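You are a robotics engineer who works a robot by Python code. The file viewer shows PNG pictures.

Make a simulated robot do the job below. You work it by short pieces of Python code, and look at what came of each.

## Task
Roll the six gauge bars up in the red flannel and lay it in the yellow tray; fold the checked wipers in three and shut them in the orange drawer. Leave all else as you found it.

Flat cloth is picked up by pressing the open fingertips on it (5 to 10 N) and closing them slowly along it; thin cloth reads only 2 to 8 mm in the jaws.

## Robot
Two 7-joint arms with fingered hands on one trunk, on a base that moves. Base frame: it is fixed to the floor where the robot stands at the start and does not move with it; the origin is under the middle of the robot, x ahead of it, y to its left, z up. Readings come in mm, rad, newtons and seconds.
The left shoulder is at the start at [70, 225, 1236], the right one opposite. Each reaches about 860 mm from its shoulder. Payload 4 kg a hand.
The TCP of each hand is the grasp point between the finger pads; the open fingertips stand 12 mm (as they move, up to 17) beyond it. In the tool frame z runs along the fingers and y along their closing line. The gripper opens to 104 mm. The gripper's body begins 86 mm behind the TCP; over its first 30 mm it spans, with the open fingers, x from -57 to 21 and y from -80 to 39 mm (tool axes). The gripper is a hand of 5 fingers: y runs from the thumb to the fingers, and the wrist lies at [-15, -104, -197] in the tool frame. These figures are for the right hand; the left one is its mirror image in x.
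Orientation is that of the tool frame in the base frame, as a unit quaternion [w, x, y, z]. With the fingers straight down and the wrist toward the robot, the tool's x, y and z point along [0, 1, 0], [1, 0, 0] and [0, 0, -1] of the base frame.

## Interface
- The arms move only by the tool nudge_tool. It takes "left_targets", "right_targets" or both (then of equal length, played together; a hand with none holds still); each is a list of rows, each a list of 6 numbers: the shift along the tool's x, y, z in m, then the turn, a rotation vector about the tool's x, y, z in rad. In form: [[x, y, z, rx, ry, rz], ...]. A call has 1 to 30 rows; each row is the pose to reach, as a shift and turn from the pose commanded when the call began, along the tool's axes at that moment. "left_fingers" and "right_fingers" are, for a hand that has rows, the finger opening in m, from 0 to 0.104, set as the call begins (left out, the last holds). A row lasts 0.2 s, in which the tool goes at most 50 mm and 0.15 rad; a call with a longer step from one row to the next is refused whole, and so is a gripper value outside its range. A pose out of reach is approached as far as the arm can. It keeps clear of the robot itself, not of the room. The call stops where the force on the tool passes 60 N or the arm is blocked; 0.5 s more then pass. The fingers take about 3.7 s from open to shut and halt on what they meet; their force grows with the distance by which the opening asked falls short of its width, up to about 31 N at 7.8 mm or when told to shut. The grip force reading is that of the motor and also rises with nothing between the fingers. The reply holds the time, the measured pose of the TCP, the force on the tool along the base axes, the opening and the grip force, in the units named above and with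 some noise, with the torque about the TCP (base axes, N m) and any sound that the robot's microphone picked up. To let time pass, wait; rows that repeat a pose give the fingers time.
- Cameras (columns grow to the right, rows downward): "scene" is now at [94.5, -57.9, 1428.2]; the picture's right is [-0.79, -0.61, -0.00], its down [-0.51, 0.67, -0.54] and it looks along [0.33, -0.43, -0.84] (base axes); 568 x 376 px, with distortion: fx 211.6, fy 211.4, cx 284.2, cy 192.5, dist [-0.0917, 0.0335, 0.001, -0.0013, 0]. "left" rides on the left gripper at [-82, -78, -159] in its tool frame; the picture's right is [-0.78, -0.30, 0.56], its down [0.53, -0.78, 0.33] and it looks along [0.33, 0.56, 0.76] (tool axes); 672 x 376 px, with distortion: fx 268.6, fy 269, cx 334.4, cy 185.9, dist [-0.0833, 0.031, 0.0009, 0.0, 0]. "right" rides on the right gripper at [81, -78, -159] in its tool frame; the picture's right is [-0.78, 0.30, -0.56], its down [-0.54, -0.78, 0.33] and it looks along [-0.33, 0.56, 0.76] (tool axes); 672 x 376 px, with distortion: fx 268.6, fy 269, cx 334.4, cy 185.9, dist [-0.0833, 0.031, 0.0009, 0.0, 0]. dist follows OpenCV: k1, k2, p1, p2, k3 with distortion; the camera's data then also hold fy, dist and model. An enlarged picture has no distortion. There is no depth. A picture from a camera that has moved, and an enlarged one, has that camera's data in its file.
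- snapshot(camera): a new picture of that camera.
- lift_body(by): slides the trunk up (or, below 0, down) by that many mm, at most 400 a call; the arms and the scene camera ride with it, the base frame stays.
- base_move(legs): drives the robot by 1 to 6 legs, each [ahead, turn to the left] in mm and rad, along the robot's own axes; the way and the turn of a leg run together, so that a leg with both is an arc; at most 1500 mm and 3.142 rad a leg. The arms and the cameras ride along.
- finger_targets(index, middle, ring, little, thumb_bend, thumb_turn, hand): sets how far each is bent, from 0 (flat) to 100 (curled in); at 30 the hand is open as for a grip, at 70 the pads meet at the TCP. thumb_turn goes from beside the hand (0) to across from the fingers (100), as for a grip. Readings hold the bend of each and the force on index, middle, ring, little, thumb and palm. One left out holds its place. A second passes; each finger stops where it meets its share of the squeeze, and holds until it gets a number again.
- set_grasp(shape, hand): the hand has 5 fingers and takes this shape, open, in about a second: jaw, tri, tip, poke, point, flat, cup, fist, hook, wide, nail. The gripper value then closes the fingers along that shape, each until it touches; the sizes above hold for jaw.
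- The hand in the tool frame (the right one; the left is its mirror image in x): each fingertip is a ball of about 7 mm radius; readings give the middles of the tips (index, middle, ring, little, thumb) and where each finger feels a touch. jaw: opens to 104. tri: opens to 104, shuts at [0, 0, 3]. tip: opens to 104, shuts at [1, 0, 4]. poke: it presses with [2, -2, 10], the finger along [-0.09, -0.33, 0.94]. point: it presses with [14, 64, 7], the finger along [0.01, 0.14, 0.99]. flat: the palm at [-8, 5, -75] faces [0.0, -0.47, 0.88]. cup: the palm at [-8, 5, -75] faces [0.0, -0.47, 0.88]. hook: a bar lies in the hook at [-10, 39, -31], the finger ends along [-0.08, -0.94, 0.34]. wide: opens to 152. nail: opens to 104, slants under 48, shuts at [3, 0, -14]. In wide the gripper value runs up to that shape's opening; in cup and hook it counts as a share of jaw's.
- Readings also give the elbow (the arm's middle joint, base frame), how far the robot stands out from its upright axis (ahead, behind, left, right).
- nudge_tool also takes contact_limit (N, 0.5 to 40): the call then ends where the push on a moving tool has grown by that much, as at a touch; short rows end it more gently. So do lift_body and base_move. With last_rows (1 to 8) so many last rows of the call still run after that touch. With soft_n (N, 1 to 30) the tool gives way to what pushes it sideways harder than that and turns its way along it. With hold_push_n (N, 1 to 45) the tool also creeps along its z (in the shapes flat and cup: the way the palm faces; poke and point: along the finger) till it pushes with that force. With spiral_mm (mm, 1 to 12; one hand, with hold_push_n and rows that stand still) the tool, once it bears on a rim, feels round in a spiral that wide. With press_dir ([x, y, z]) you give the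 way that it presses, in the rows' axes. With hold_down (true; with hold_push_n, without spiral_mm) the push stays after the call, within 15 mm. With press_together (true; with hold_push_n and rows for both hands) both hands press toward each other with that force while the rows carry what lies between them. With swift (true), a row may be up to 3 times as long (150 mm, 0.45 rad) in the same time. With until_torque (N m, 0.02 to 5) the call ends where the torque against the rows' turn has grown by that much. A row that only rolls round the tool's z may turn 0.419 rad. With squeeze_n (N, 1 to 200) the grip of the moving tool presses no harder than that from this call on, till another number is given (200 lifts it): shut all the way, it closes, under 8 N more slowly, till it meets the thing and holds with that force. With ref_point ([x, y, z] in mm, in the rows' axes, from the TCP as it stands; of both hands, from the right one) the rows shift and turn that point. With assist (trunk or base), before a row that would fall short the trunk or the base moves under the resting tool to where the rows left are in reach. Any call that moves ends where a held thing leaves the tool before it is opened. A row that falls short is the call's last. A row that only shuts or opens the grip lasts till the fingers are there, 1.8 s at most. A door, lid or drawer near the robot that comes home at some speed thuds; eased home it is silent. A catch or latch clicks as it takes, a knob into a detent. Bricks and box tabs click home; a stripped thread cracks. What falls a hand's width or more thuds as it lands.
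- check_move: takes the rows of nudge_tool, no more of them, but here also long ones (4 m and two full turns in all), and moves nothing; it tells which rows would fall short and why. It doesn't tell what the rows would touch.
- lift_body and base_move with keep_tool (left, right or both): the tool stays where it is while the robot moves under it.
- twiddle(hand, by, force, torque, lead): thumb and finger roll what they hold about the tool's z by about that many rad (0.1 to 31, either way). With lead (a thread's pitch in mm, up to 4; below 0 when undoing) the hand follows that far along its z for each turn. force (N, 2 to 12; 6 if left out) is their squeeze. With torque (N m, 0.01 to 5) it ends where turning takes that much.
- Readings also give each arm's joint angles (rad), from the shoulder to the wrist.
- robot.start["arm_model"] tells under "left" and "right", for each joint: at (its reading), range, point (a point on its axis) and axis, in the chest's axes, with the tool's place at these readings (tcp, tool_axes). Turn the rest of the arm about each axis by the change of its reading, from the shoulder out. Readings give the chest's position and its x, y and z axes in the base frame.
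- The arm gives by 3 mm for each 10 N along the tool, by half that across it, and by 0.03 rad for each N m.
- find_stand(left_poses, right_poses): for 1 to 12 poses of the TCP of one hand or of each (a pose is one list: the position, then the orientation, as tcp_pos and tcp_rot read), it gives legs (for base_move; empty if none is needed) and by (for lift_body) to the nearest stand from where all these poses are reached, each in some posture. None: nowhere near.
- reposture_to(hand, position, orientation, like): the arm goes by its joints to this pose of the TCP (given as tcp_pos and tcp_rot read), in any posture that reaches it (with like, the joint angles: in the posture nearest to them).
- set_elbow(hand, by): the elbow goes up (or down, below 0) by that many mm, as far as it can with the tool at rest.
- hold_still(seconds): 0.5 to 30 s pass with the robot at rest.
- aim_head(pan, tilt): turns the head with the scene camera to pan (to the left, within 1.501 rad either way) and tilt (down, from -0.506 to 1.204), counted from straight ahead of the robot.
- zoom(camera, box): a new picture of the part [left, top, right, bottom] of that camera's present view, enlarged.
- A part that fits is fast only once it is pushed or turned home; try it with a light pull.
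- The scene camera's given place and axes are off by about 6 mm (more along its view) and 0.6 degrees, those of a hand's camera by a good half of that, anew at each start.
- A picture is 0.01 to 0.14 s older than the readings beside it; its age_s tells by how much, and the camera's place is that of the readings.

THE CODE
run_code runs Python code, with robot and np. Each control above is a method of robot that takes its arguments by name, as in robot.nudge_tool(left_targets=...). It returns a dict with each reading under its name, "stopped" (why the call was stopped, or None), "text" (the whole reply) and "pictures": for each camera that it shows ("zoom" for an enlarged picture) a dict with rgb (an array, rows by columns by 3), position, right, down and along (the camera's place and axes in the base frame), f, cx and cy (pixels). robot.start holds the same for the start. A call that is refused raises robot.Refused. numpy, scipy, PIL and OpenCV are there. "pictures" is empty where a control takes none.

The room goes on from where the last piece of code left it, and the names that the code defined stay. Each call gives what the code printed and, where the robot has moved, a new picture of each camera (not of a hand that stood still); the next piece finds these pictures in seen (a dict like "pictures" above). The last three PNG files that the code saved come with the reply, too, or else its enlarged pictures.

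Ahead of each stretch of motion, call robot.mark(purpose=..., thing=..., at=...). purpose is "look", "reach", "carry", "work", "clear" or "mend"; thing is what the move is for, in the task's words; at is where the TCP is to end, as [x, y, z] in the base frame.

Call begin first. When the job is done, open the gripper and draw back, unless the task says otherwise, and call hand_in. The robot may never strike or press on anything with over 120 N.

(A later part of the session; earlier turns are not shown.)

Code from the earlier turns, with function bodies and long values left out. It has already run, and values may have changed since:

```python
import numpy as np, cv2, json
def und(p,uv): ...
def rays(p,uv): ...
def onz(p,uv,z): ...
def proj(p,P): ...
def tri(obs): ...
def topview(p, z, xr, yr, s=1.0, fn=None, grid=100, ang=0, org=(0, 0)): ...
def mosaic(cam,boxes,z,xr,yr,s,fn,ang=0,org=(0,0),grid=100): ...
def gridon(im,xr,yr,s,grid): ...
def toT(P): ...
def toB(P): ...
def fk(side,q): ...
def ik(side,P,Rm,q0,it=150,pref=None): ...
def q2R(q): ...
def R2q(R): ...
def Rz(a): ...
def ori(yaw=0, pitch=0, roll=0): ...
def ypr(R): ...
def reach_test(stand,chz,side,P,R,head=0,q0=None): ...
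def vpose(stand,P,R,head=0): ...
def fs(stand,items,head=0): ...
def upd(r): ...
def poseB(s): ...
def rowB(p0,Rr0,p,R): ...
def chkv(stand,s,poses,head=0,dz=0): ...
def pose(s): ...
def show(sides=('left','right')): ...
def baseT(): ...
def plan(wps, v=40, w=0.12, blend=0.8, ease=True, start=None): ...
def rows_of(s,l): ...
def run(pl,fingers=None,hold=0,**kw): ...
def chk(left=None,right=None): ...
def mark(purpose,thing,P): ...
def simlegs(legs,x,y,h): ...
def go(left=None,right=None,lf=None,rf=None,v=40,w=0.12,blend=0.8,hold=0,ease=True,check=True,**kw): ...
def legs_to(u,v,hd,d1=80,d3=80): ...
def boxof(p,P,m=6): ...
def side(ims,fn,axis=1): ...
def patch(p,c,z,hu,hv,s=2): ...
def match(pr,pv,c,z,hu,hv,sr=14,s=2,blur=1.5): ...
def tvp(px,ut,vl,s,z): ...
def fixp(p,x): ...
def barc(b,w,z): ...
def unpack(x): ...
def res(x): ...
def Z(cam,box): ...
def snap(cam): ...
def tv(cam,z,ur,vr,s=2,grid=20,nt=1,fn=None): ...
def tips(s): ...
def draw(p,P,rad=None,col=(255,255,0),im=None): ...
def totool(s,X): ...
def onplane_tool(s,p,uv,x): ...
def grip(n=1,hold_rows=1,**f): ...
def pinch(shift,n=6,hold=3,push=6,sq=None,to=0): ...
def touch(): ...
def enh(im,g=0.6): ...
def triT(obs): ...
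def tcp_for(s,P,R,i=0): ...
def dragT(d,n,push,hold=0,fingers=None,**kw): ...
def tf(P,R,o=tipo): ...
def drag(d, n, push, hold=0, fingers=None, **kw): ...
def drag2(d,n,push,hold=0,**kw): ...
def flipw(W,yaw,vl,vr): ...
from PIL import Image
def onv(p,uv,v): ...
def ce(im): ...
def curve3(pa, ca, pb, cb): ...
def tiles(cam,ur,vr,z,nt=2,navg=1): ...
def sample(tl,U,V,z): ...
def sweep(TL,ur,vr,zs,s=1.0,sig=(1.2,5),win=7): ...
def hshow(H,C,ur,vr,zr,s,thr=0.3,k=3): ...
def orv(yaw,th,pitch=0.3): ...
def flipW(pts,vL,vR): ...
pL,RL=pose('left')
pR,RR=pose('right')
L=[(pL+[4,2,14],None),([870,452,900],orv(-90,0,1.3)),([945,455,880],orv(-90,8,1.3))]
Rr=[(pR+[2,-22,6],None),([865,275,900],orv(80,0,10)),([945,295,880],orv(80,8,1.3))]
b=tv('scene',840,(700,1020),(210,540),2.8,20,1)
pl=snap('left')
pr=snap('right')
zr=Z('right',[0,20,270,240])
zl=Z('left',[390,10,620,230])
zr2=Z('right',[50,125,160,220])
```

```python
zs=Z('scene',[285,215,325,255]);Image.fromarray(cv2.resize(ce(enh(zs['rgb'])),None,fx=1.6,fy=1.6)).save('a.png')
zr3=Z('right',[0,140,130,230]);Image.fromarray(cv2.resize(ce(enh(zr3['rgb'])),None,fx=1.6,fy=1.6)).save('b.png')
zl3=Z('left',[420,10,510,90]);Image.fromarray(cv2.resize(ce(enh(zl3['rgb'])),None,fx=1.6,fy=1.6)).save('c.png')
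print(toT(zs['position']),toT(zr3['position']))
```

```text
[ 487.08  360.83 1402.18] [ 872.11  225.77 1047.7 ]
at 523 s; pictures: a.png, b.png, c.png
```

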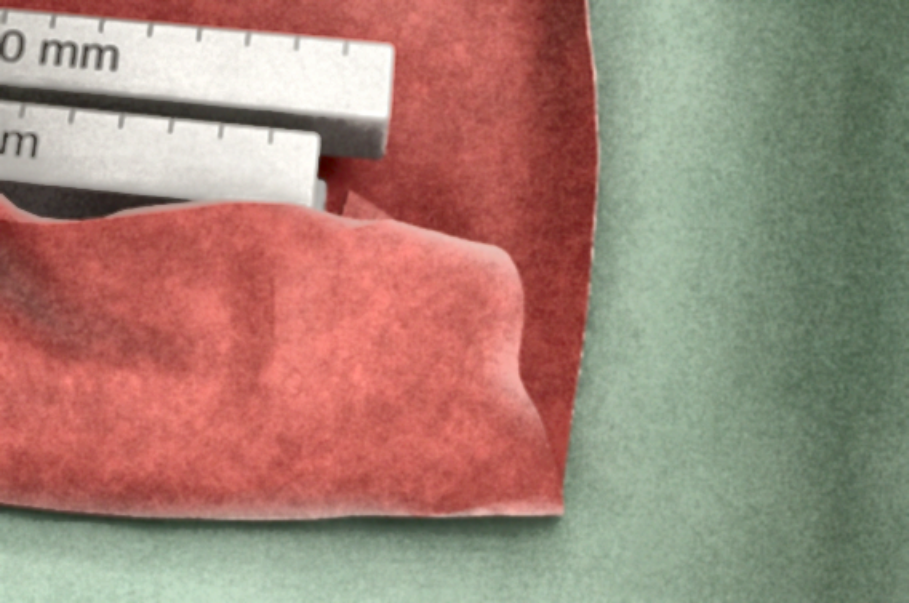

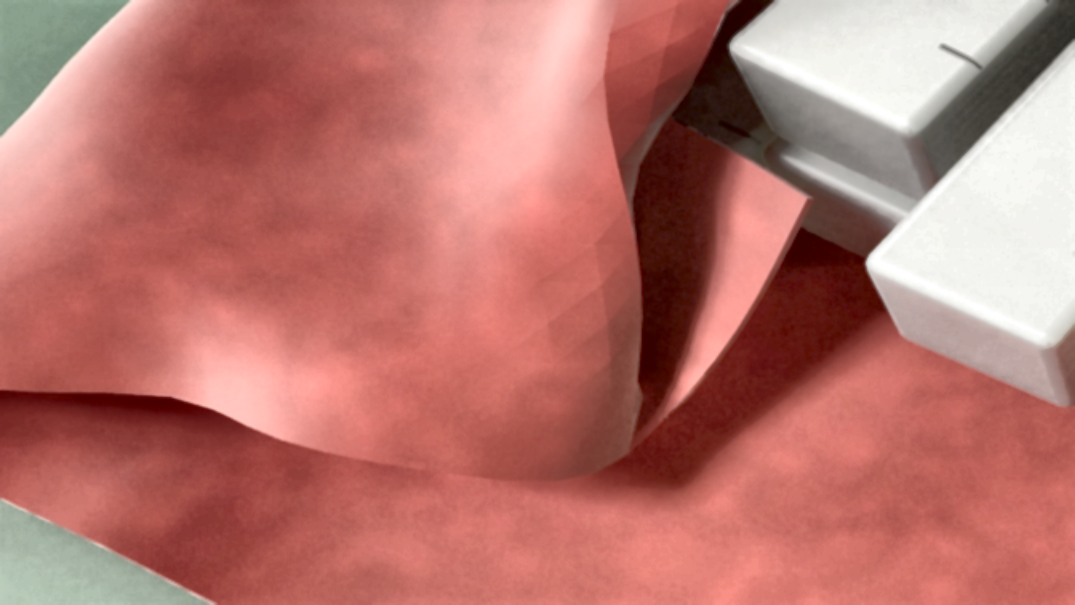

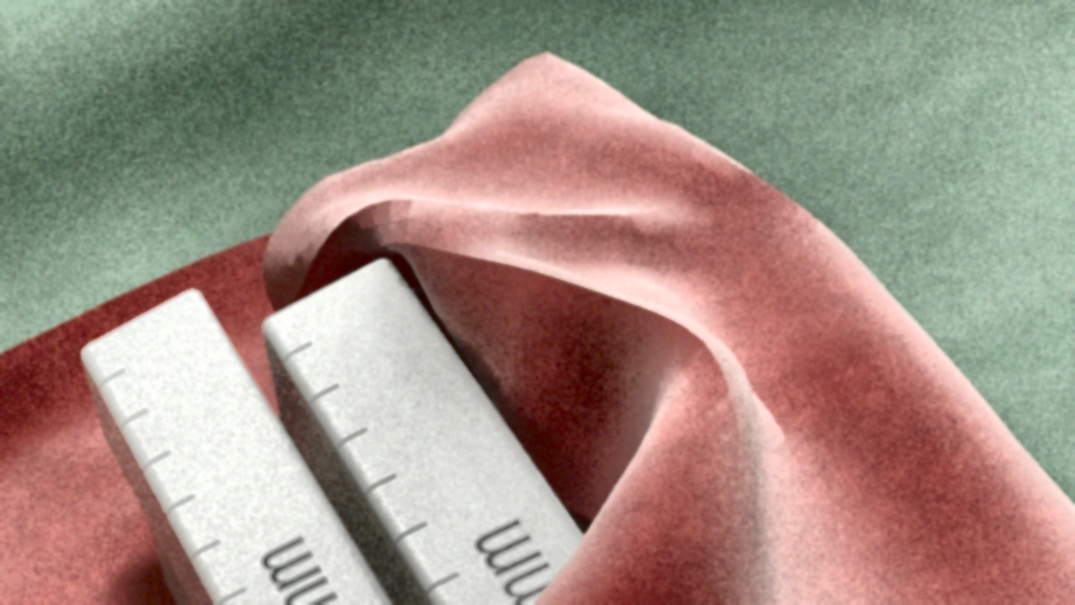

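```python
import inspect
show(['left','right'])
```

```text
t 522.7 stopped None
left [945.1 455.1 879.8] ypr [-90.1   1.   -8.1] open 32.8 grip 0.0 F [-0.1 -0.  -0.2] ff [0.0, 0.0, 0.1, 0.1, 0.0, 0.0] elb [ 710.  697. 1039.] q [0.98, 0.43, -0.82, 1.14, 1.52, -1.49, -1.0]
right [945.  295.3 880.1] ypr [79.8  0.   8.2] open 30.8 grip 0.1 F [-0.1 -0.6 -0.3] ff [0.0, 0.0, 0.0, 0.1, 0.0, 0.1] elb [ 734.   43. 1219.] q [1.68, 0.29, -2.25, 1.1, -0.37, 0.8, 1.93]
  > left joints allow a turn about the tool's z of: [0.873, -3.84]
  > right joints allow a turn about the tool's z of: [0.524, -0.698]
at 523 s; pictures: none, as the robot has not moved
```

```python
for c in ['scene','left','right']:
    p=snap(c); Image.fromarray(p['rgb']).resize((p['rgb'].shape[1]*2,p['rgb'].shape[0]*2),Image.LANCZOS).save(f'/tmp/s_{c}.png')
```

```text
at 523 s; pictures: s_scene.png, s_left.png, s_right.png
```

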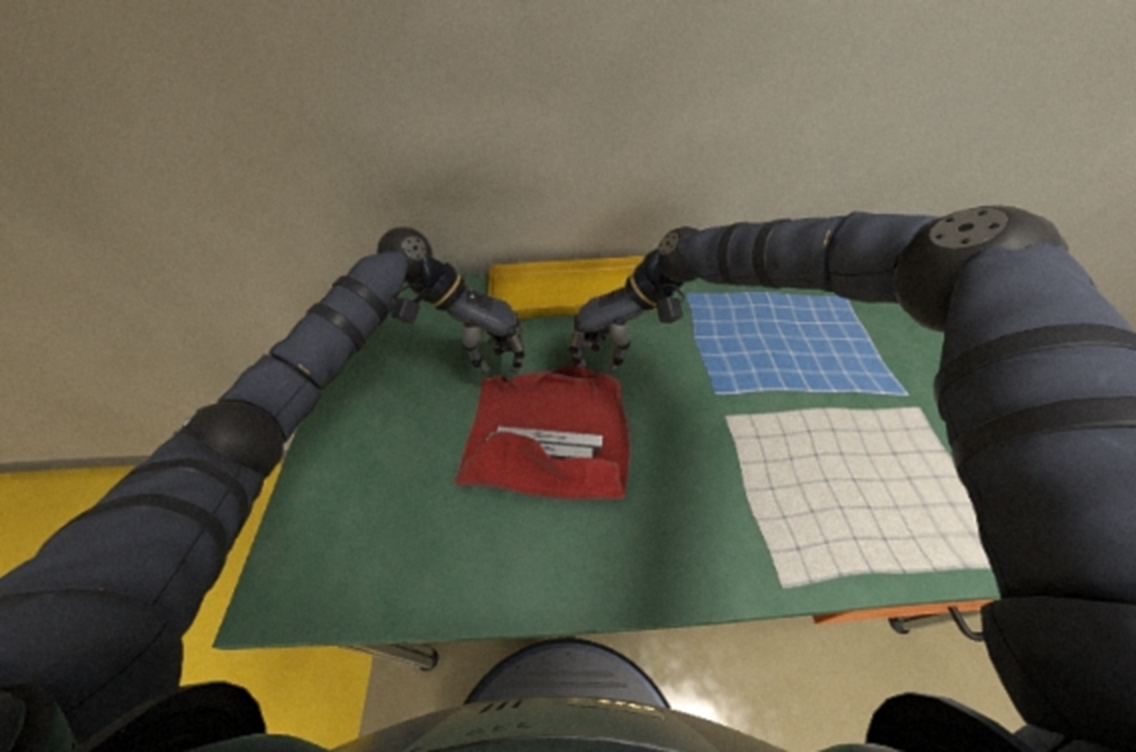

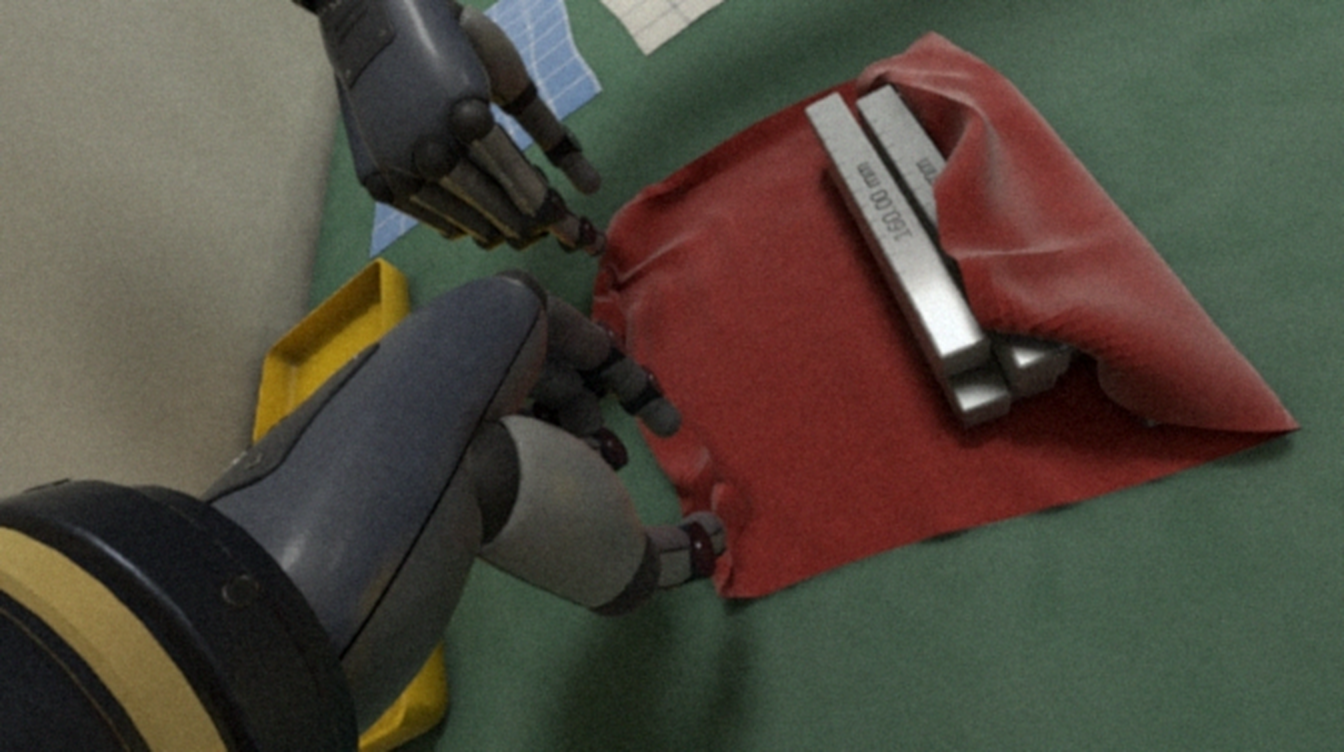

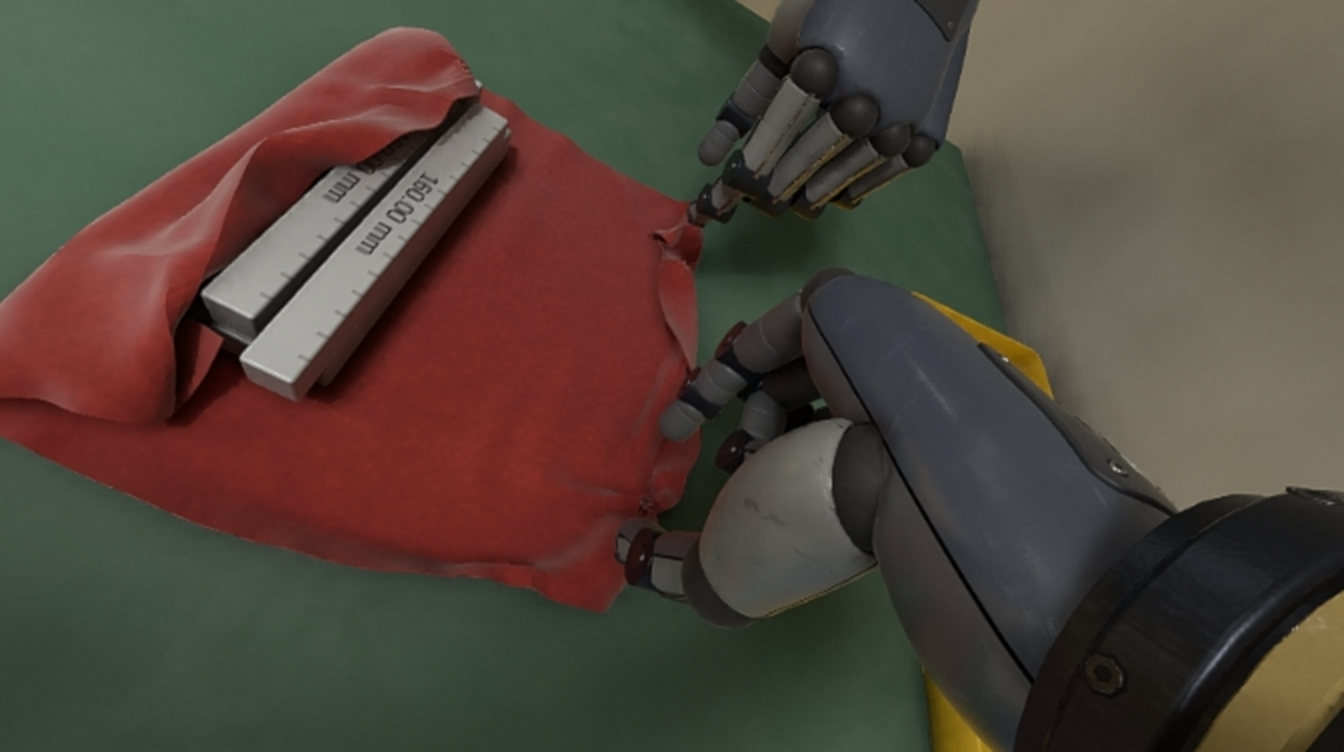

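```python
a=tv('left',825,(880,1000),(230,530),s=4,grid=20,nt=2)
b=tv('right',825,(880,1000),(230,530),s=4,grid=20,nt=2)
c=tv('scene',825,(880,1000),(230,530),s=4,grid=20,nt=1)
side([a,b,c],'/tmp/a.png',0)
print(tips('left').round(0)); print(tips('right').round(0))
```

```text
[[945. 433. 876.]
 [959. 460. 925.]
 [978. 464. 931.]
 [989. 464. 936.]
 [944. 480. 876.]]
[[948. 319. 876.]
 [961. 289. 925.]
 [976. 283. 930.]
 [988. 279. 936.]
 [940. 272. 877.]]
at 523 s; pictures: a.png
```

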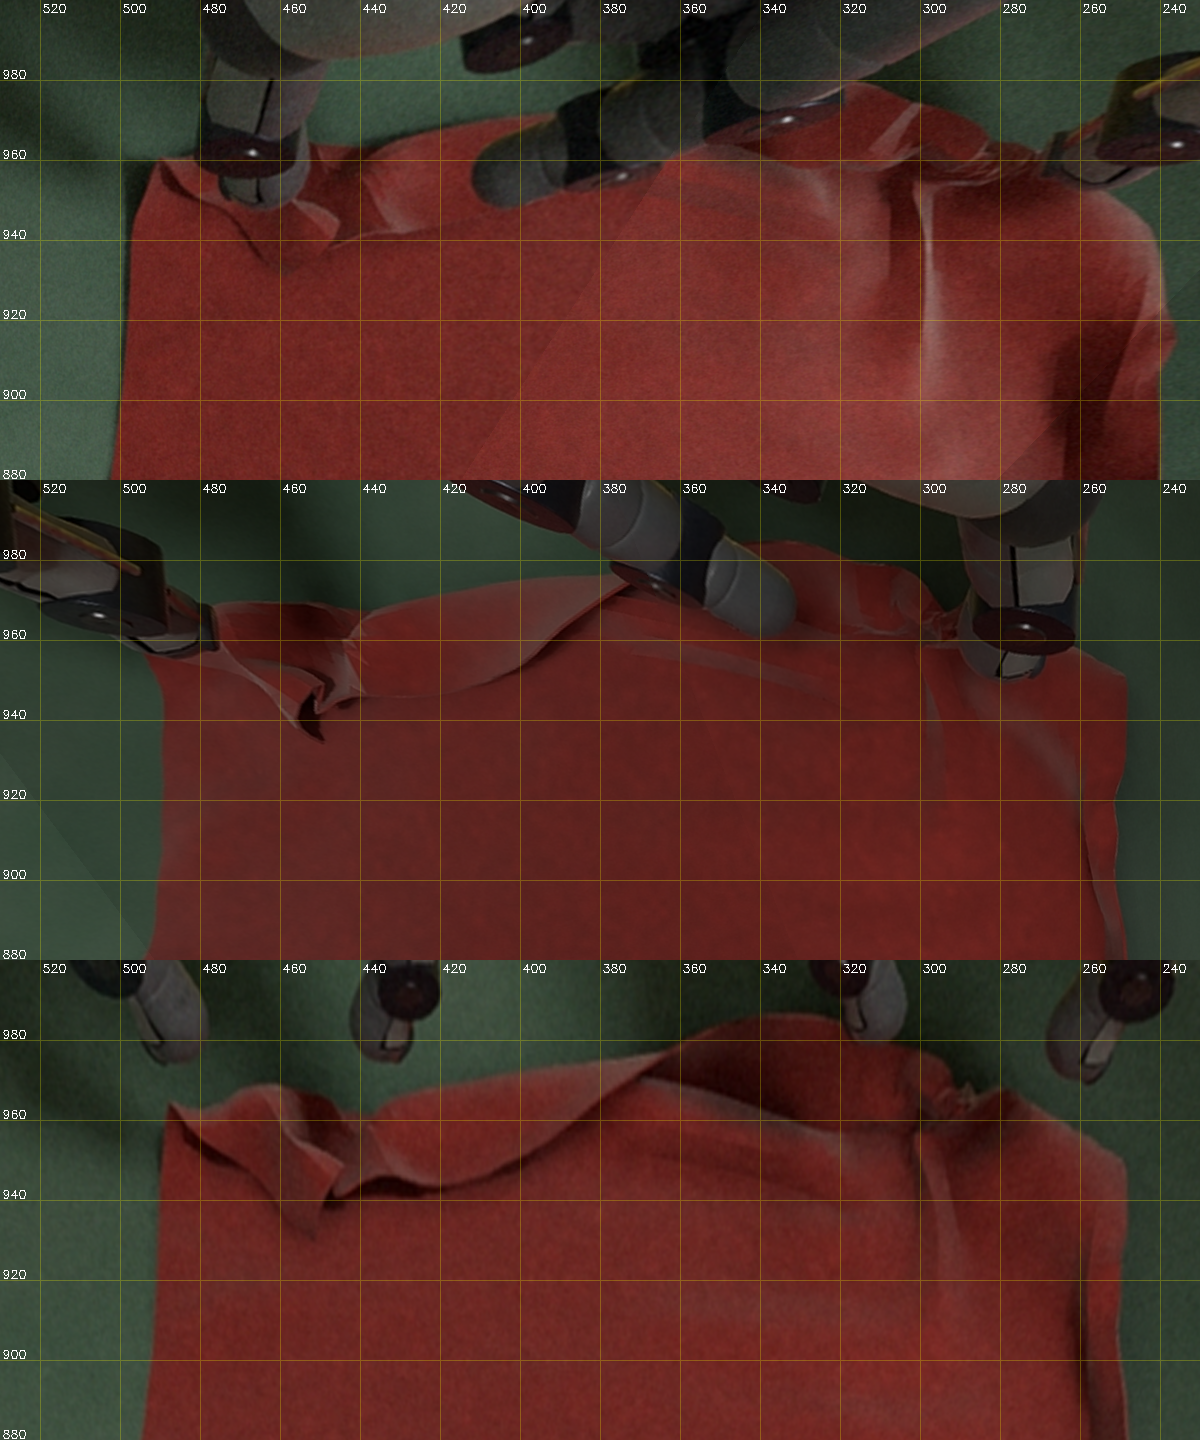

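```python
a=tv('left',857,(690,1000),(230,530),s=2.2,grid=20,nt=2)
b=tv('right',857,(690,1000),(230,530),s=2.2,grid=20,nt=2)
side([a,b],'/tmp/a.png',1)
a=tv('left',823,(690,1000),(230,530),s=2.2,grid=20,nt=2)
b=tv('scene',823,(690,1000),(230,530),s=2.2,grid=20,nt=2)
side([a,b],'/tmp/b.png',1)
```

```text
at 523 s; pictures: a.png, b.png
```

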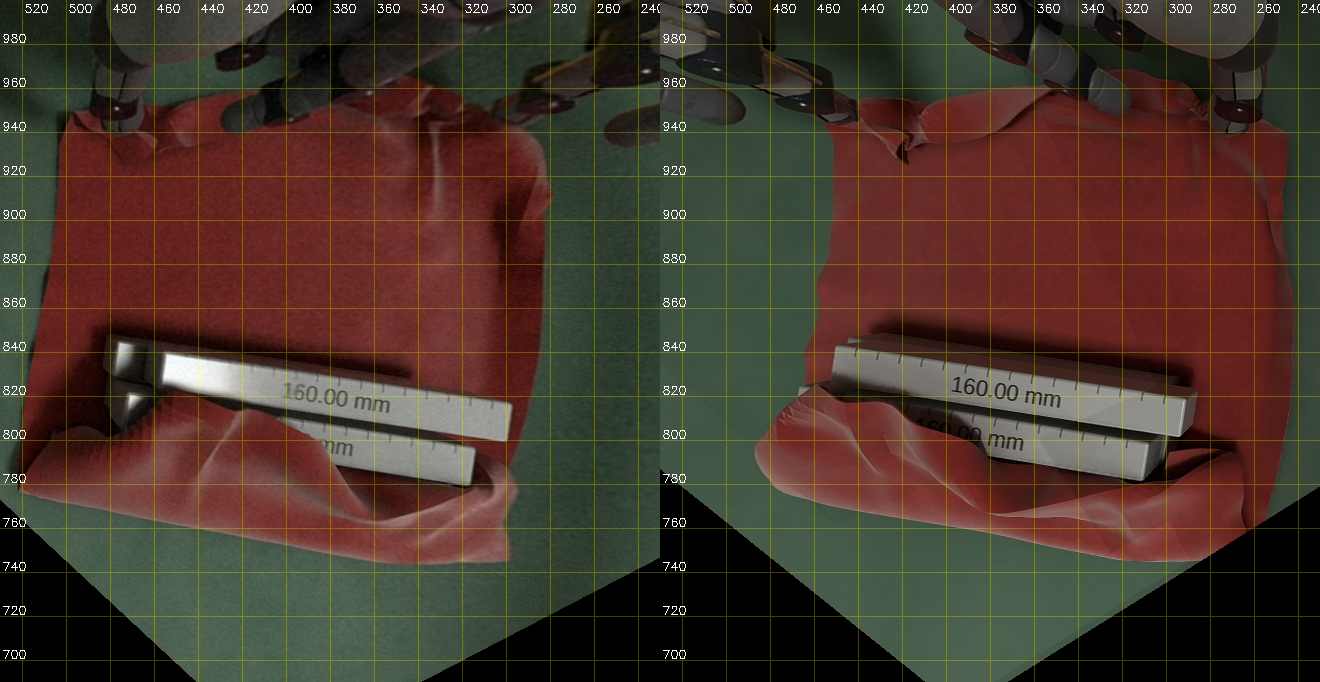

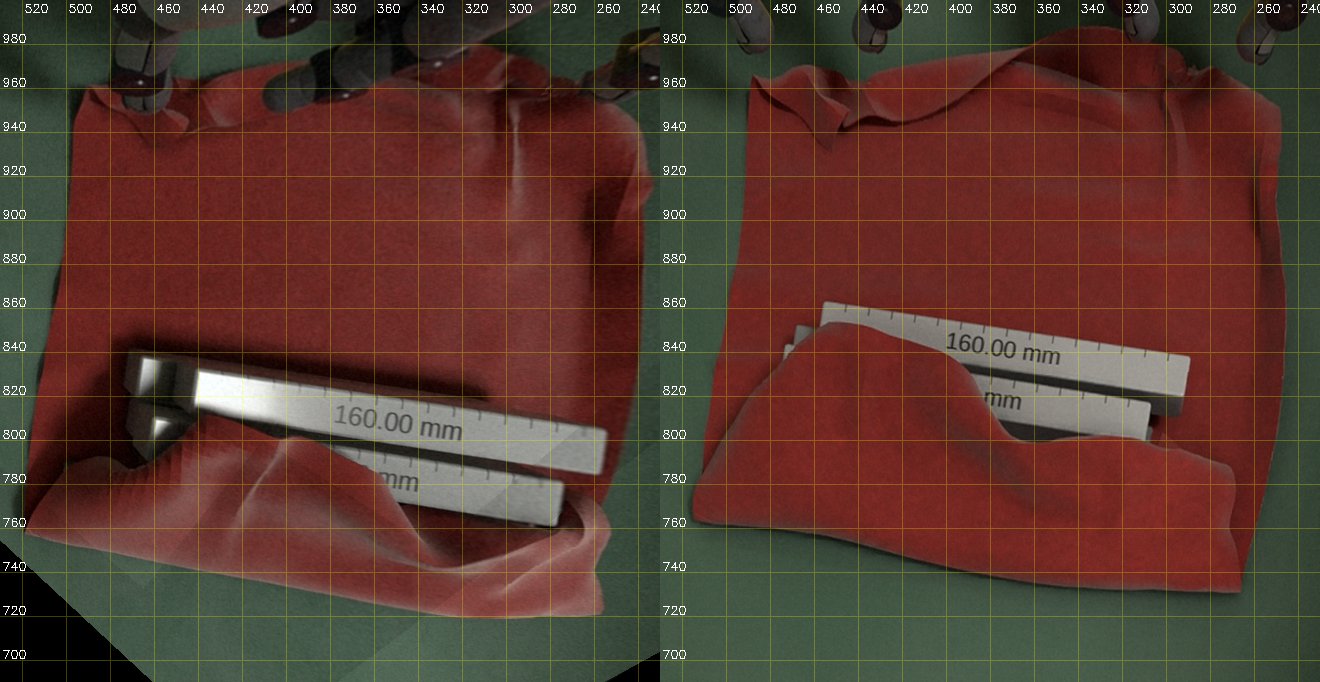

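```python
pr=Z('right',(0,70,200,230)); Image.fromarray(ce(pr['rgb'])).resize((1200,960),Image.LANCZOS).save('/tmp/a.png')
pl_=Z('left',(440,90,660,250)); Image.fromarray(ce(pl_['rgb'])).resize((1320,960),Image.LANCZOS).save('/tmp/b.png')
pl2=Z('left',(400,5,560,145)); Image.fromarray(ce(pl2['rgb'])).resize((1120,980),Image.LANCZOS).save('/tmp/c.png')
print(pr['rgb'].shape,pl_['rgb'].shape,pl2['rgb'].shape)
```

```text
(378, 672, 3) (378, 672, 3) (378, 672, 3)
at 523 s; pictures: a.png, b.png, c.png
```

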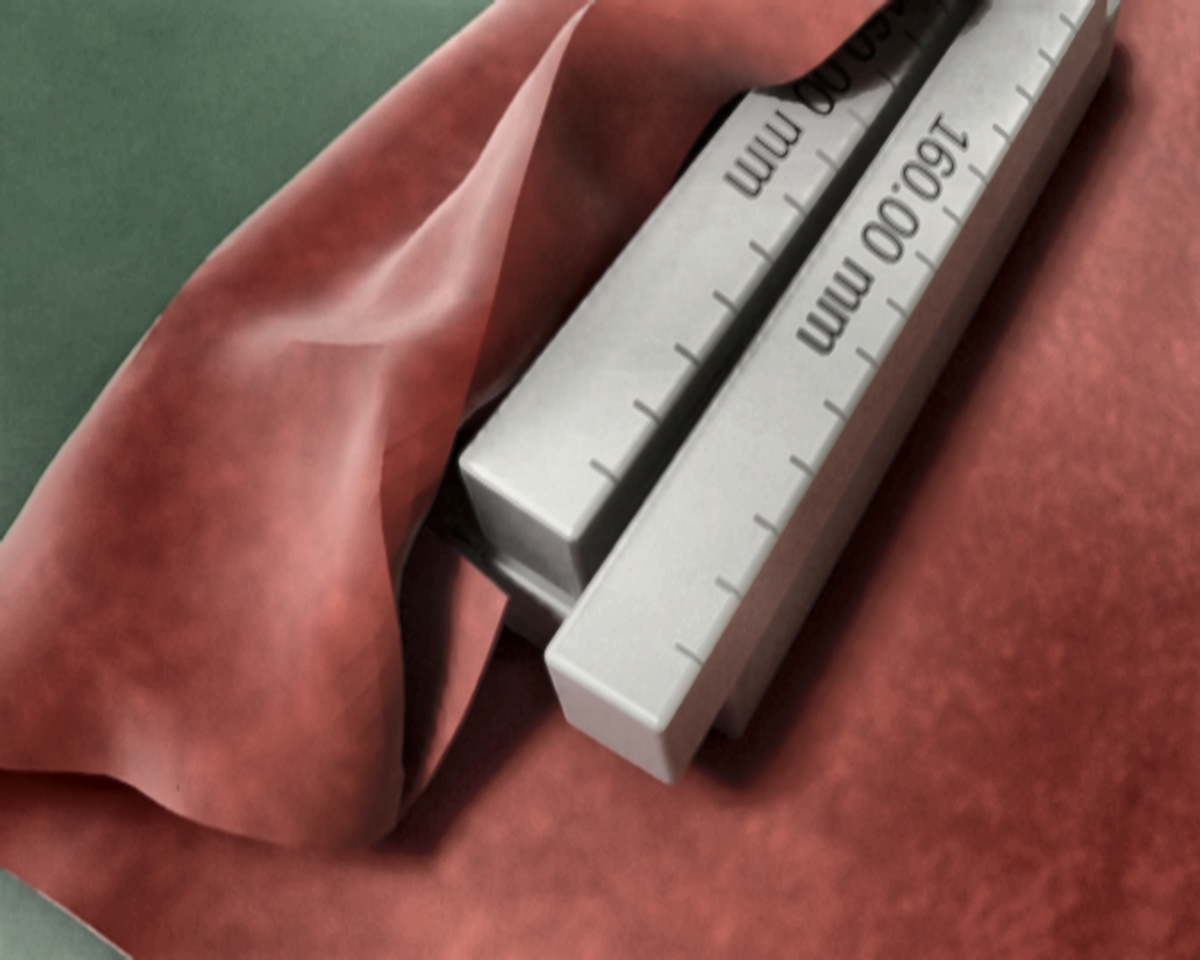

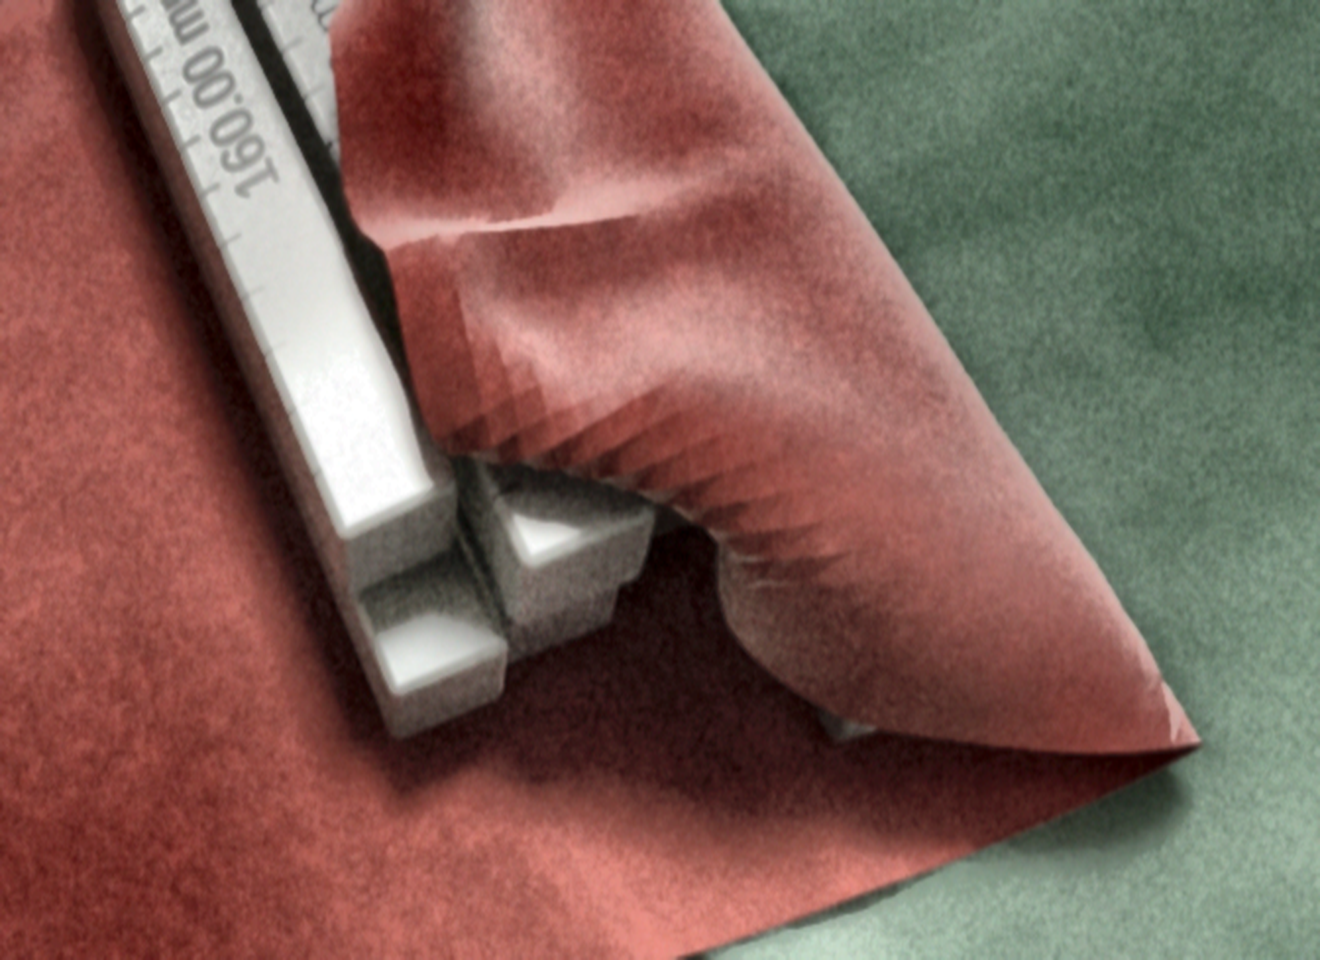

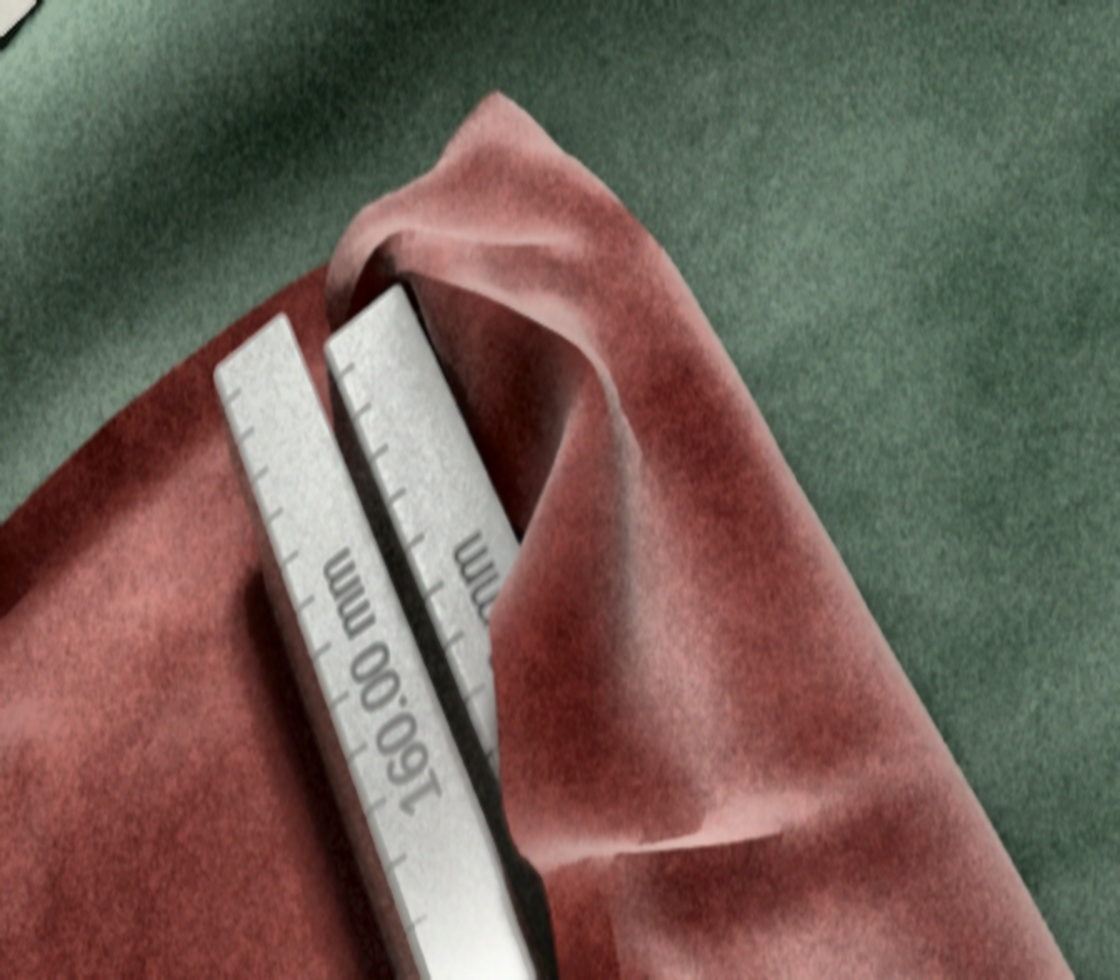

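```python
def orb(yaw,th,pitch=0.3,b=-8): return Rz(np.radians(b))@orv(yaw,th,pitch)
RL=orb(-90,14,0.5); RR=orb(90,8,0.5)
L=[([945,452,880],None),([940,405,872],RL),([936,385,842],RL)]
Rr=[([880,310,880],orb(90,8,0.5)),([852,388,872],RR),([847,388,838],RR)]
print(chk(L,Rr))
print(chk(L+[([936,385,833],RL)],Rr+[([793.5,395.4,837],RR)]))
```

```text
chk: every row is in reach
None
chk: every row is in reach
None
at 523 s; pictures: scene
```

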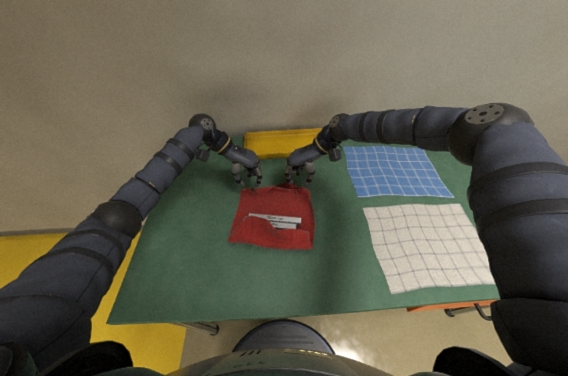

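```python
mark('reach','red flannel',[936,385,845])
L=[([945,452,880],None),([940,405,872],RL),([936,385,846],RL)]
Rr=[([880,310,880],RR),([856,388,874],RR),([851,387.5,850],RR)]
r=go(L,Rr,lf=80,rf=86,v=30,hold=2)
show(['left','right']);print(tips('left').round(0)); print(tips('right').round(0))
```

```text
t 525.1 stopped None
left [935.7 384.6 846.1] ypr [-97.8   0.6 -13.8] open 79.6 grip 0.1 F [1.3 0.  0.4] ff [0.0, 0.1, 0.0, 0.1, 0.0, 0.1] elb [ 733.  620. 1042.] q [1.04, 0.19, -0.89, 0.83, 1.51, -1.54, -1.13]
right [850.3 387.4 848.7] ypr [81.9  0.5  8. ] open 85.4 grip 0.1 F [ 0.3  1.  -0.8] ff [0.1, 0.0, 0.1, 0.0, 0.0, 0.0] elb [ 740.   64. 1222.] q [1.69, 0.22, -2.26, 1.46, -0.56, 0.46, 2.2]
  > left joints allow a turn about the tool's z of: [0.349, -1.92]
  > right joints allow a turn about the tool's z of: [0.349, -1.396]
[[928. 339. 843.]
 [955. 386. 890.]
 [974. 388. 894.]
 [986. 386. 897.]
 [942. 433. 843.]]
[[857. 437. 845.]
 [866. 382. 894.]
 [882. 376. 899.]
 [894. 373. 905.]
 [842. 337. 845.]]
at 525 s; pictures: scene, right, left
```

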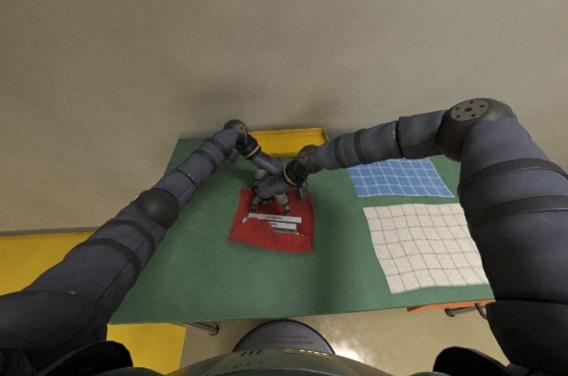

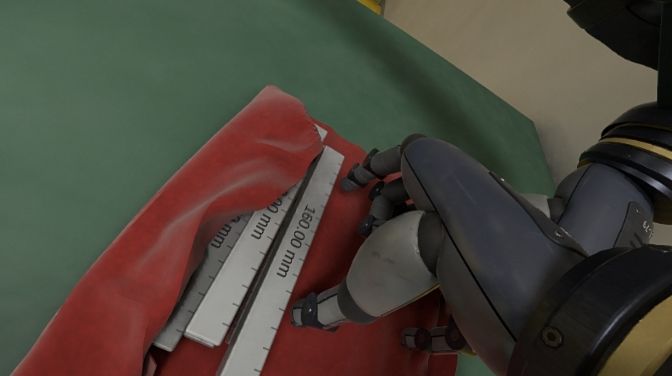

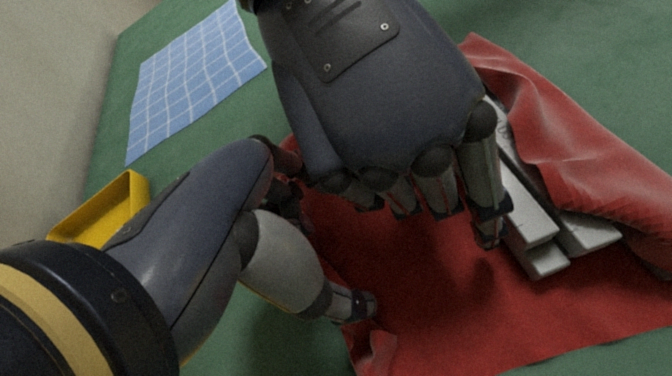

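```python
pr=Z('right',(60,80,460,376)); Image.fromarray(ce(pr['rgb'])).resize((1344,756),Image.LANCZOS).save('/tmp/a.png')
a=tv('right',857,(700,900),(250,520),s=3,grid=20,nt=2)
b=tv('right',840,(700,900),(250,520),s=3,grid=20,nt=2)
side([a,b],'/tmp/b.png',1)
```

```text
at 525 s; pictures: a.png, b.png
```

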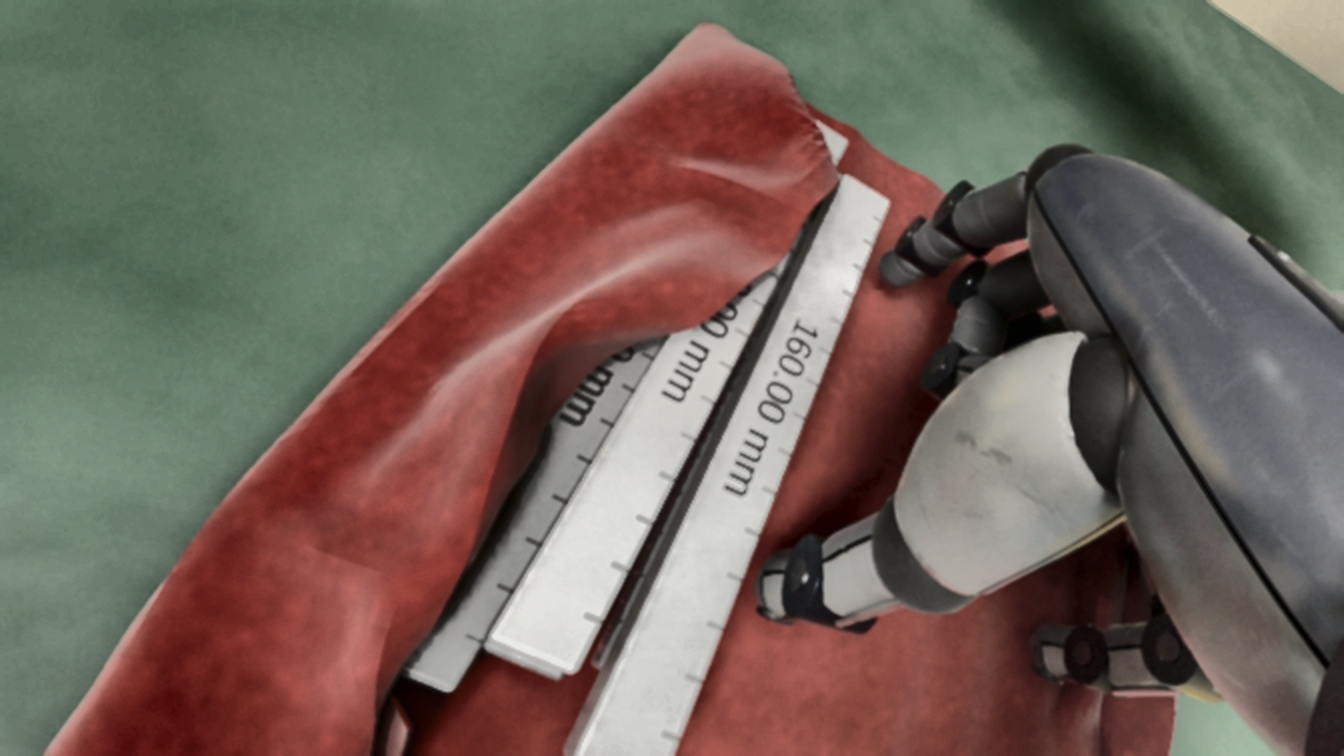

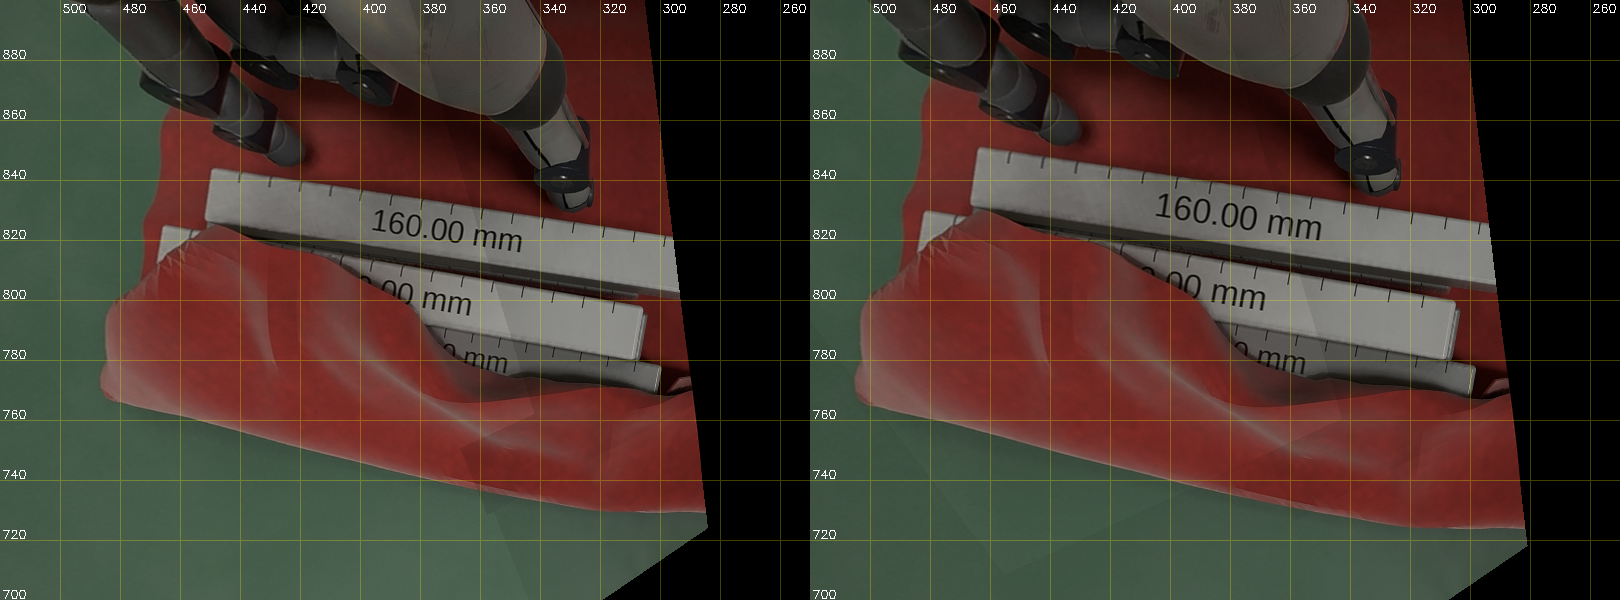

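```python
mark('work','gauge bars',[811,393,836.5])
r=go([([936,385,835.5],RL)],[([848,388,837],RR)],v=12)
p,R=pose('left');pd=R.T@np.array([0,0,-1.])
r=upd(robot.nudge_tool(left_targets=[[0,0,0,0,0,0]]*4,hold_push_n=8,press_dir=[float(x) for x in pd],hold_down=True))
show(['left','right'])
r=go(None,[([811,393,836.5],RR)],v=6,contact_limit=14)
show(['left','right']);print(tips('right').round(0))
a=tv('right',857,(660,880),(250,520),s=3,grid=20,nt=2)
b=tv('scene',840,(660,880),(250,520),s=3,grid=20,nt=1)
side([a,b],'/tmp/b.png',1)
```

```text
t 527.6 stopped None
left [936.8 384.1 831.5] ypr [-97.9   0.1 -13.9] open 81.5 grip 7.5 F [ 0.5 -1.   6.5] ff [0.0, 0.1, 0.1, 0.0, 3.2, 0.0] elb [ 733.  611. 1041.] q [1.04, 0.16, -0.9, 0.77, 1.5, -1.52, -1.17]
right [847.9 387.6 837.8] ypr [81.9  0.6  7.9] open 85.4 grip 0.0 F [ 0.9 -0.7 -0.3] ff [0.1, 0.0, 0.0, 0.0, 0.1, 0.0] elb [ 741.   66. 1214.] q [1.66, 0.22, -2.26, 1.45, -0.56, 0.45, 2.18]
  > left joints allow a turn about the tool's z of: [0.175, -1.92]
t 529.8 stopped None
left [937.1 384.4 831.8] ypr [-97.9   0.1 -13.9] open 69.0 grip 1.0 F [0.1 0.1 7.2] ff [0.1, 0.0, 0.1, 0.1, 6.2, 0.0] elb [ 733.  611. 1041.] q [1.04, 0.17, -0.9, 0.77, 1.5, -1.52, -1.17]
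right [811.4 392.6 836.4] ypr [81.9  0.6  7.9] open 87.8 grip 0.1 F [ 1.8  0.1 -1.2] ff [0.8, 0.1, 0.0, 0.0, 0.7, 0.0] elb [ 739.   62. 1225.] q [1.7, 0.22, -2.3, 1.6, -0.66, 0.34, 2.31]
  > right joints allow a turn about the tool's z of: [0.349, -1.92]
[[818. 443. 832.]
 [827. 387. 882.]
 [843. 381. 887.]
 [855. 378. 892.]
 [803. 343. 834.]]
at 530 s; pictures: scene, right, left, b.png
```

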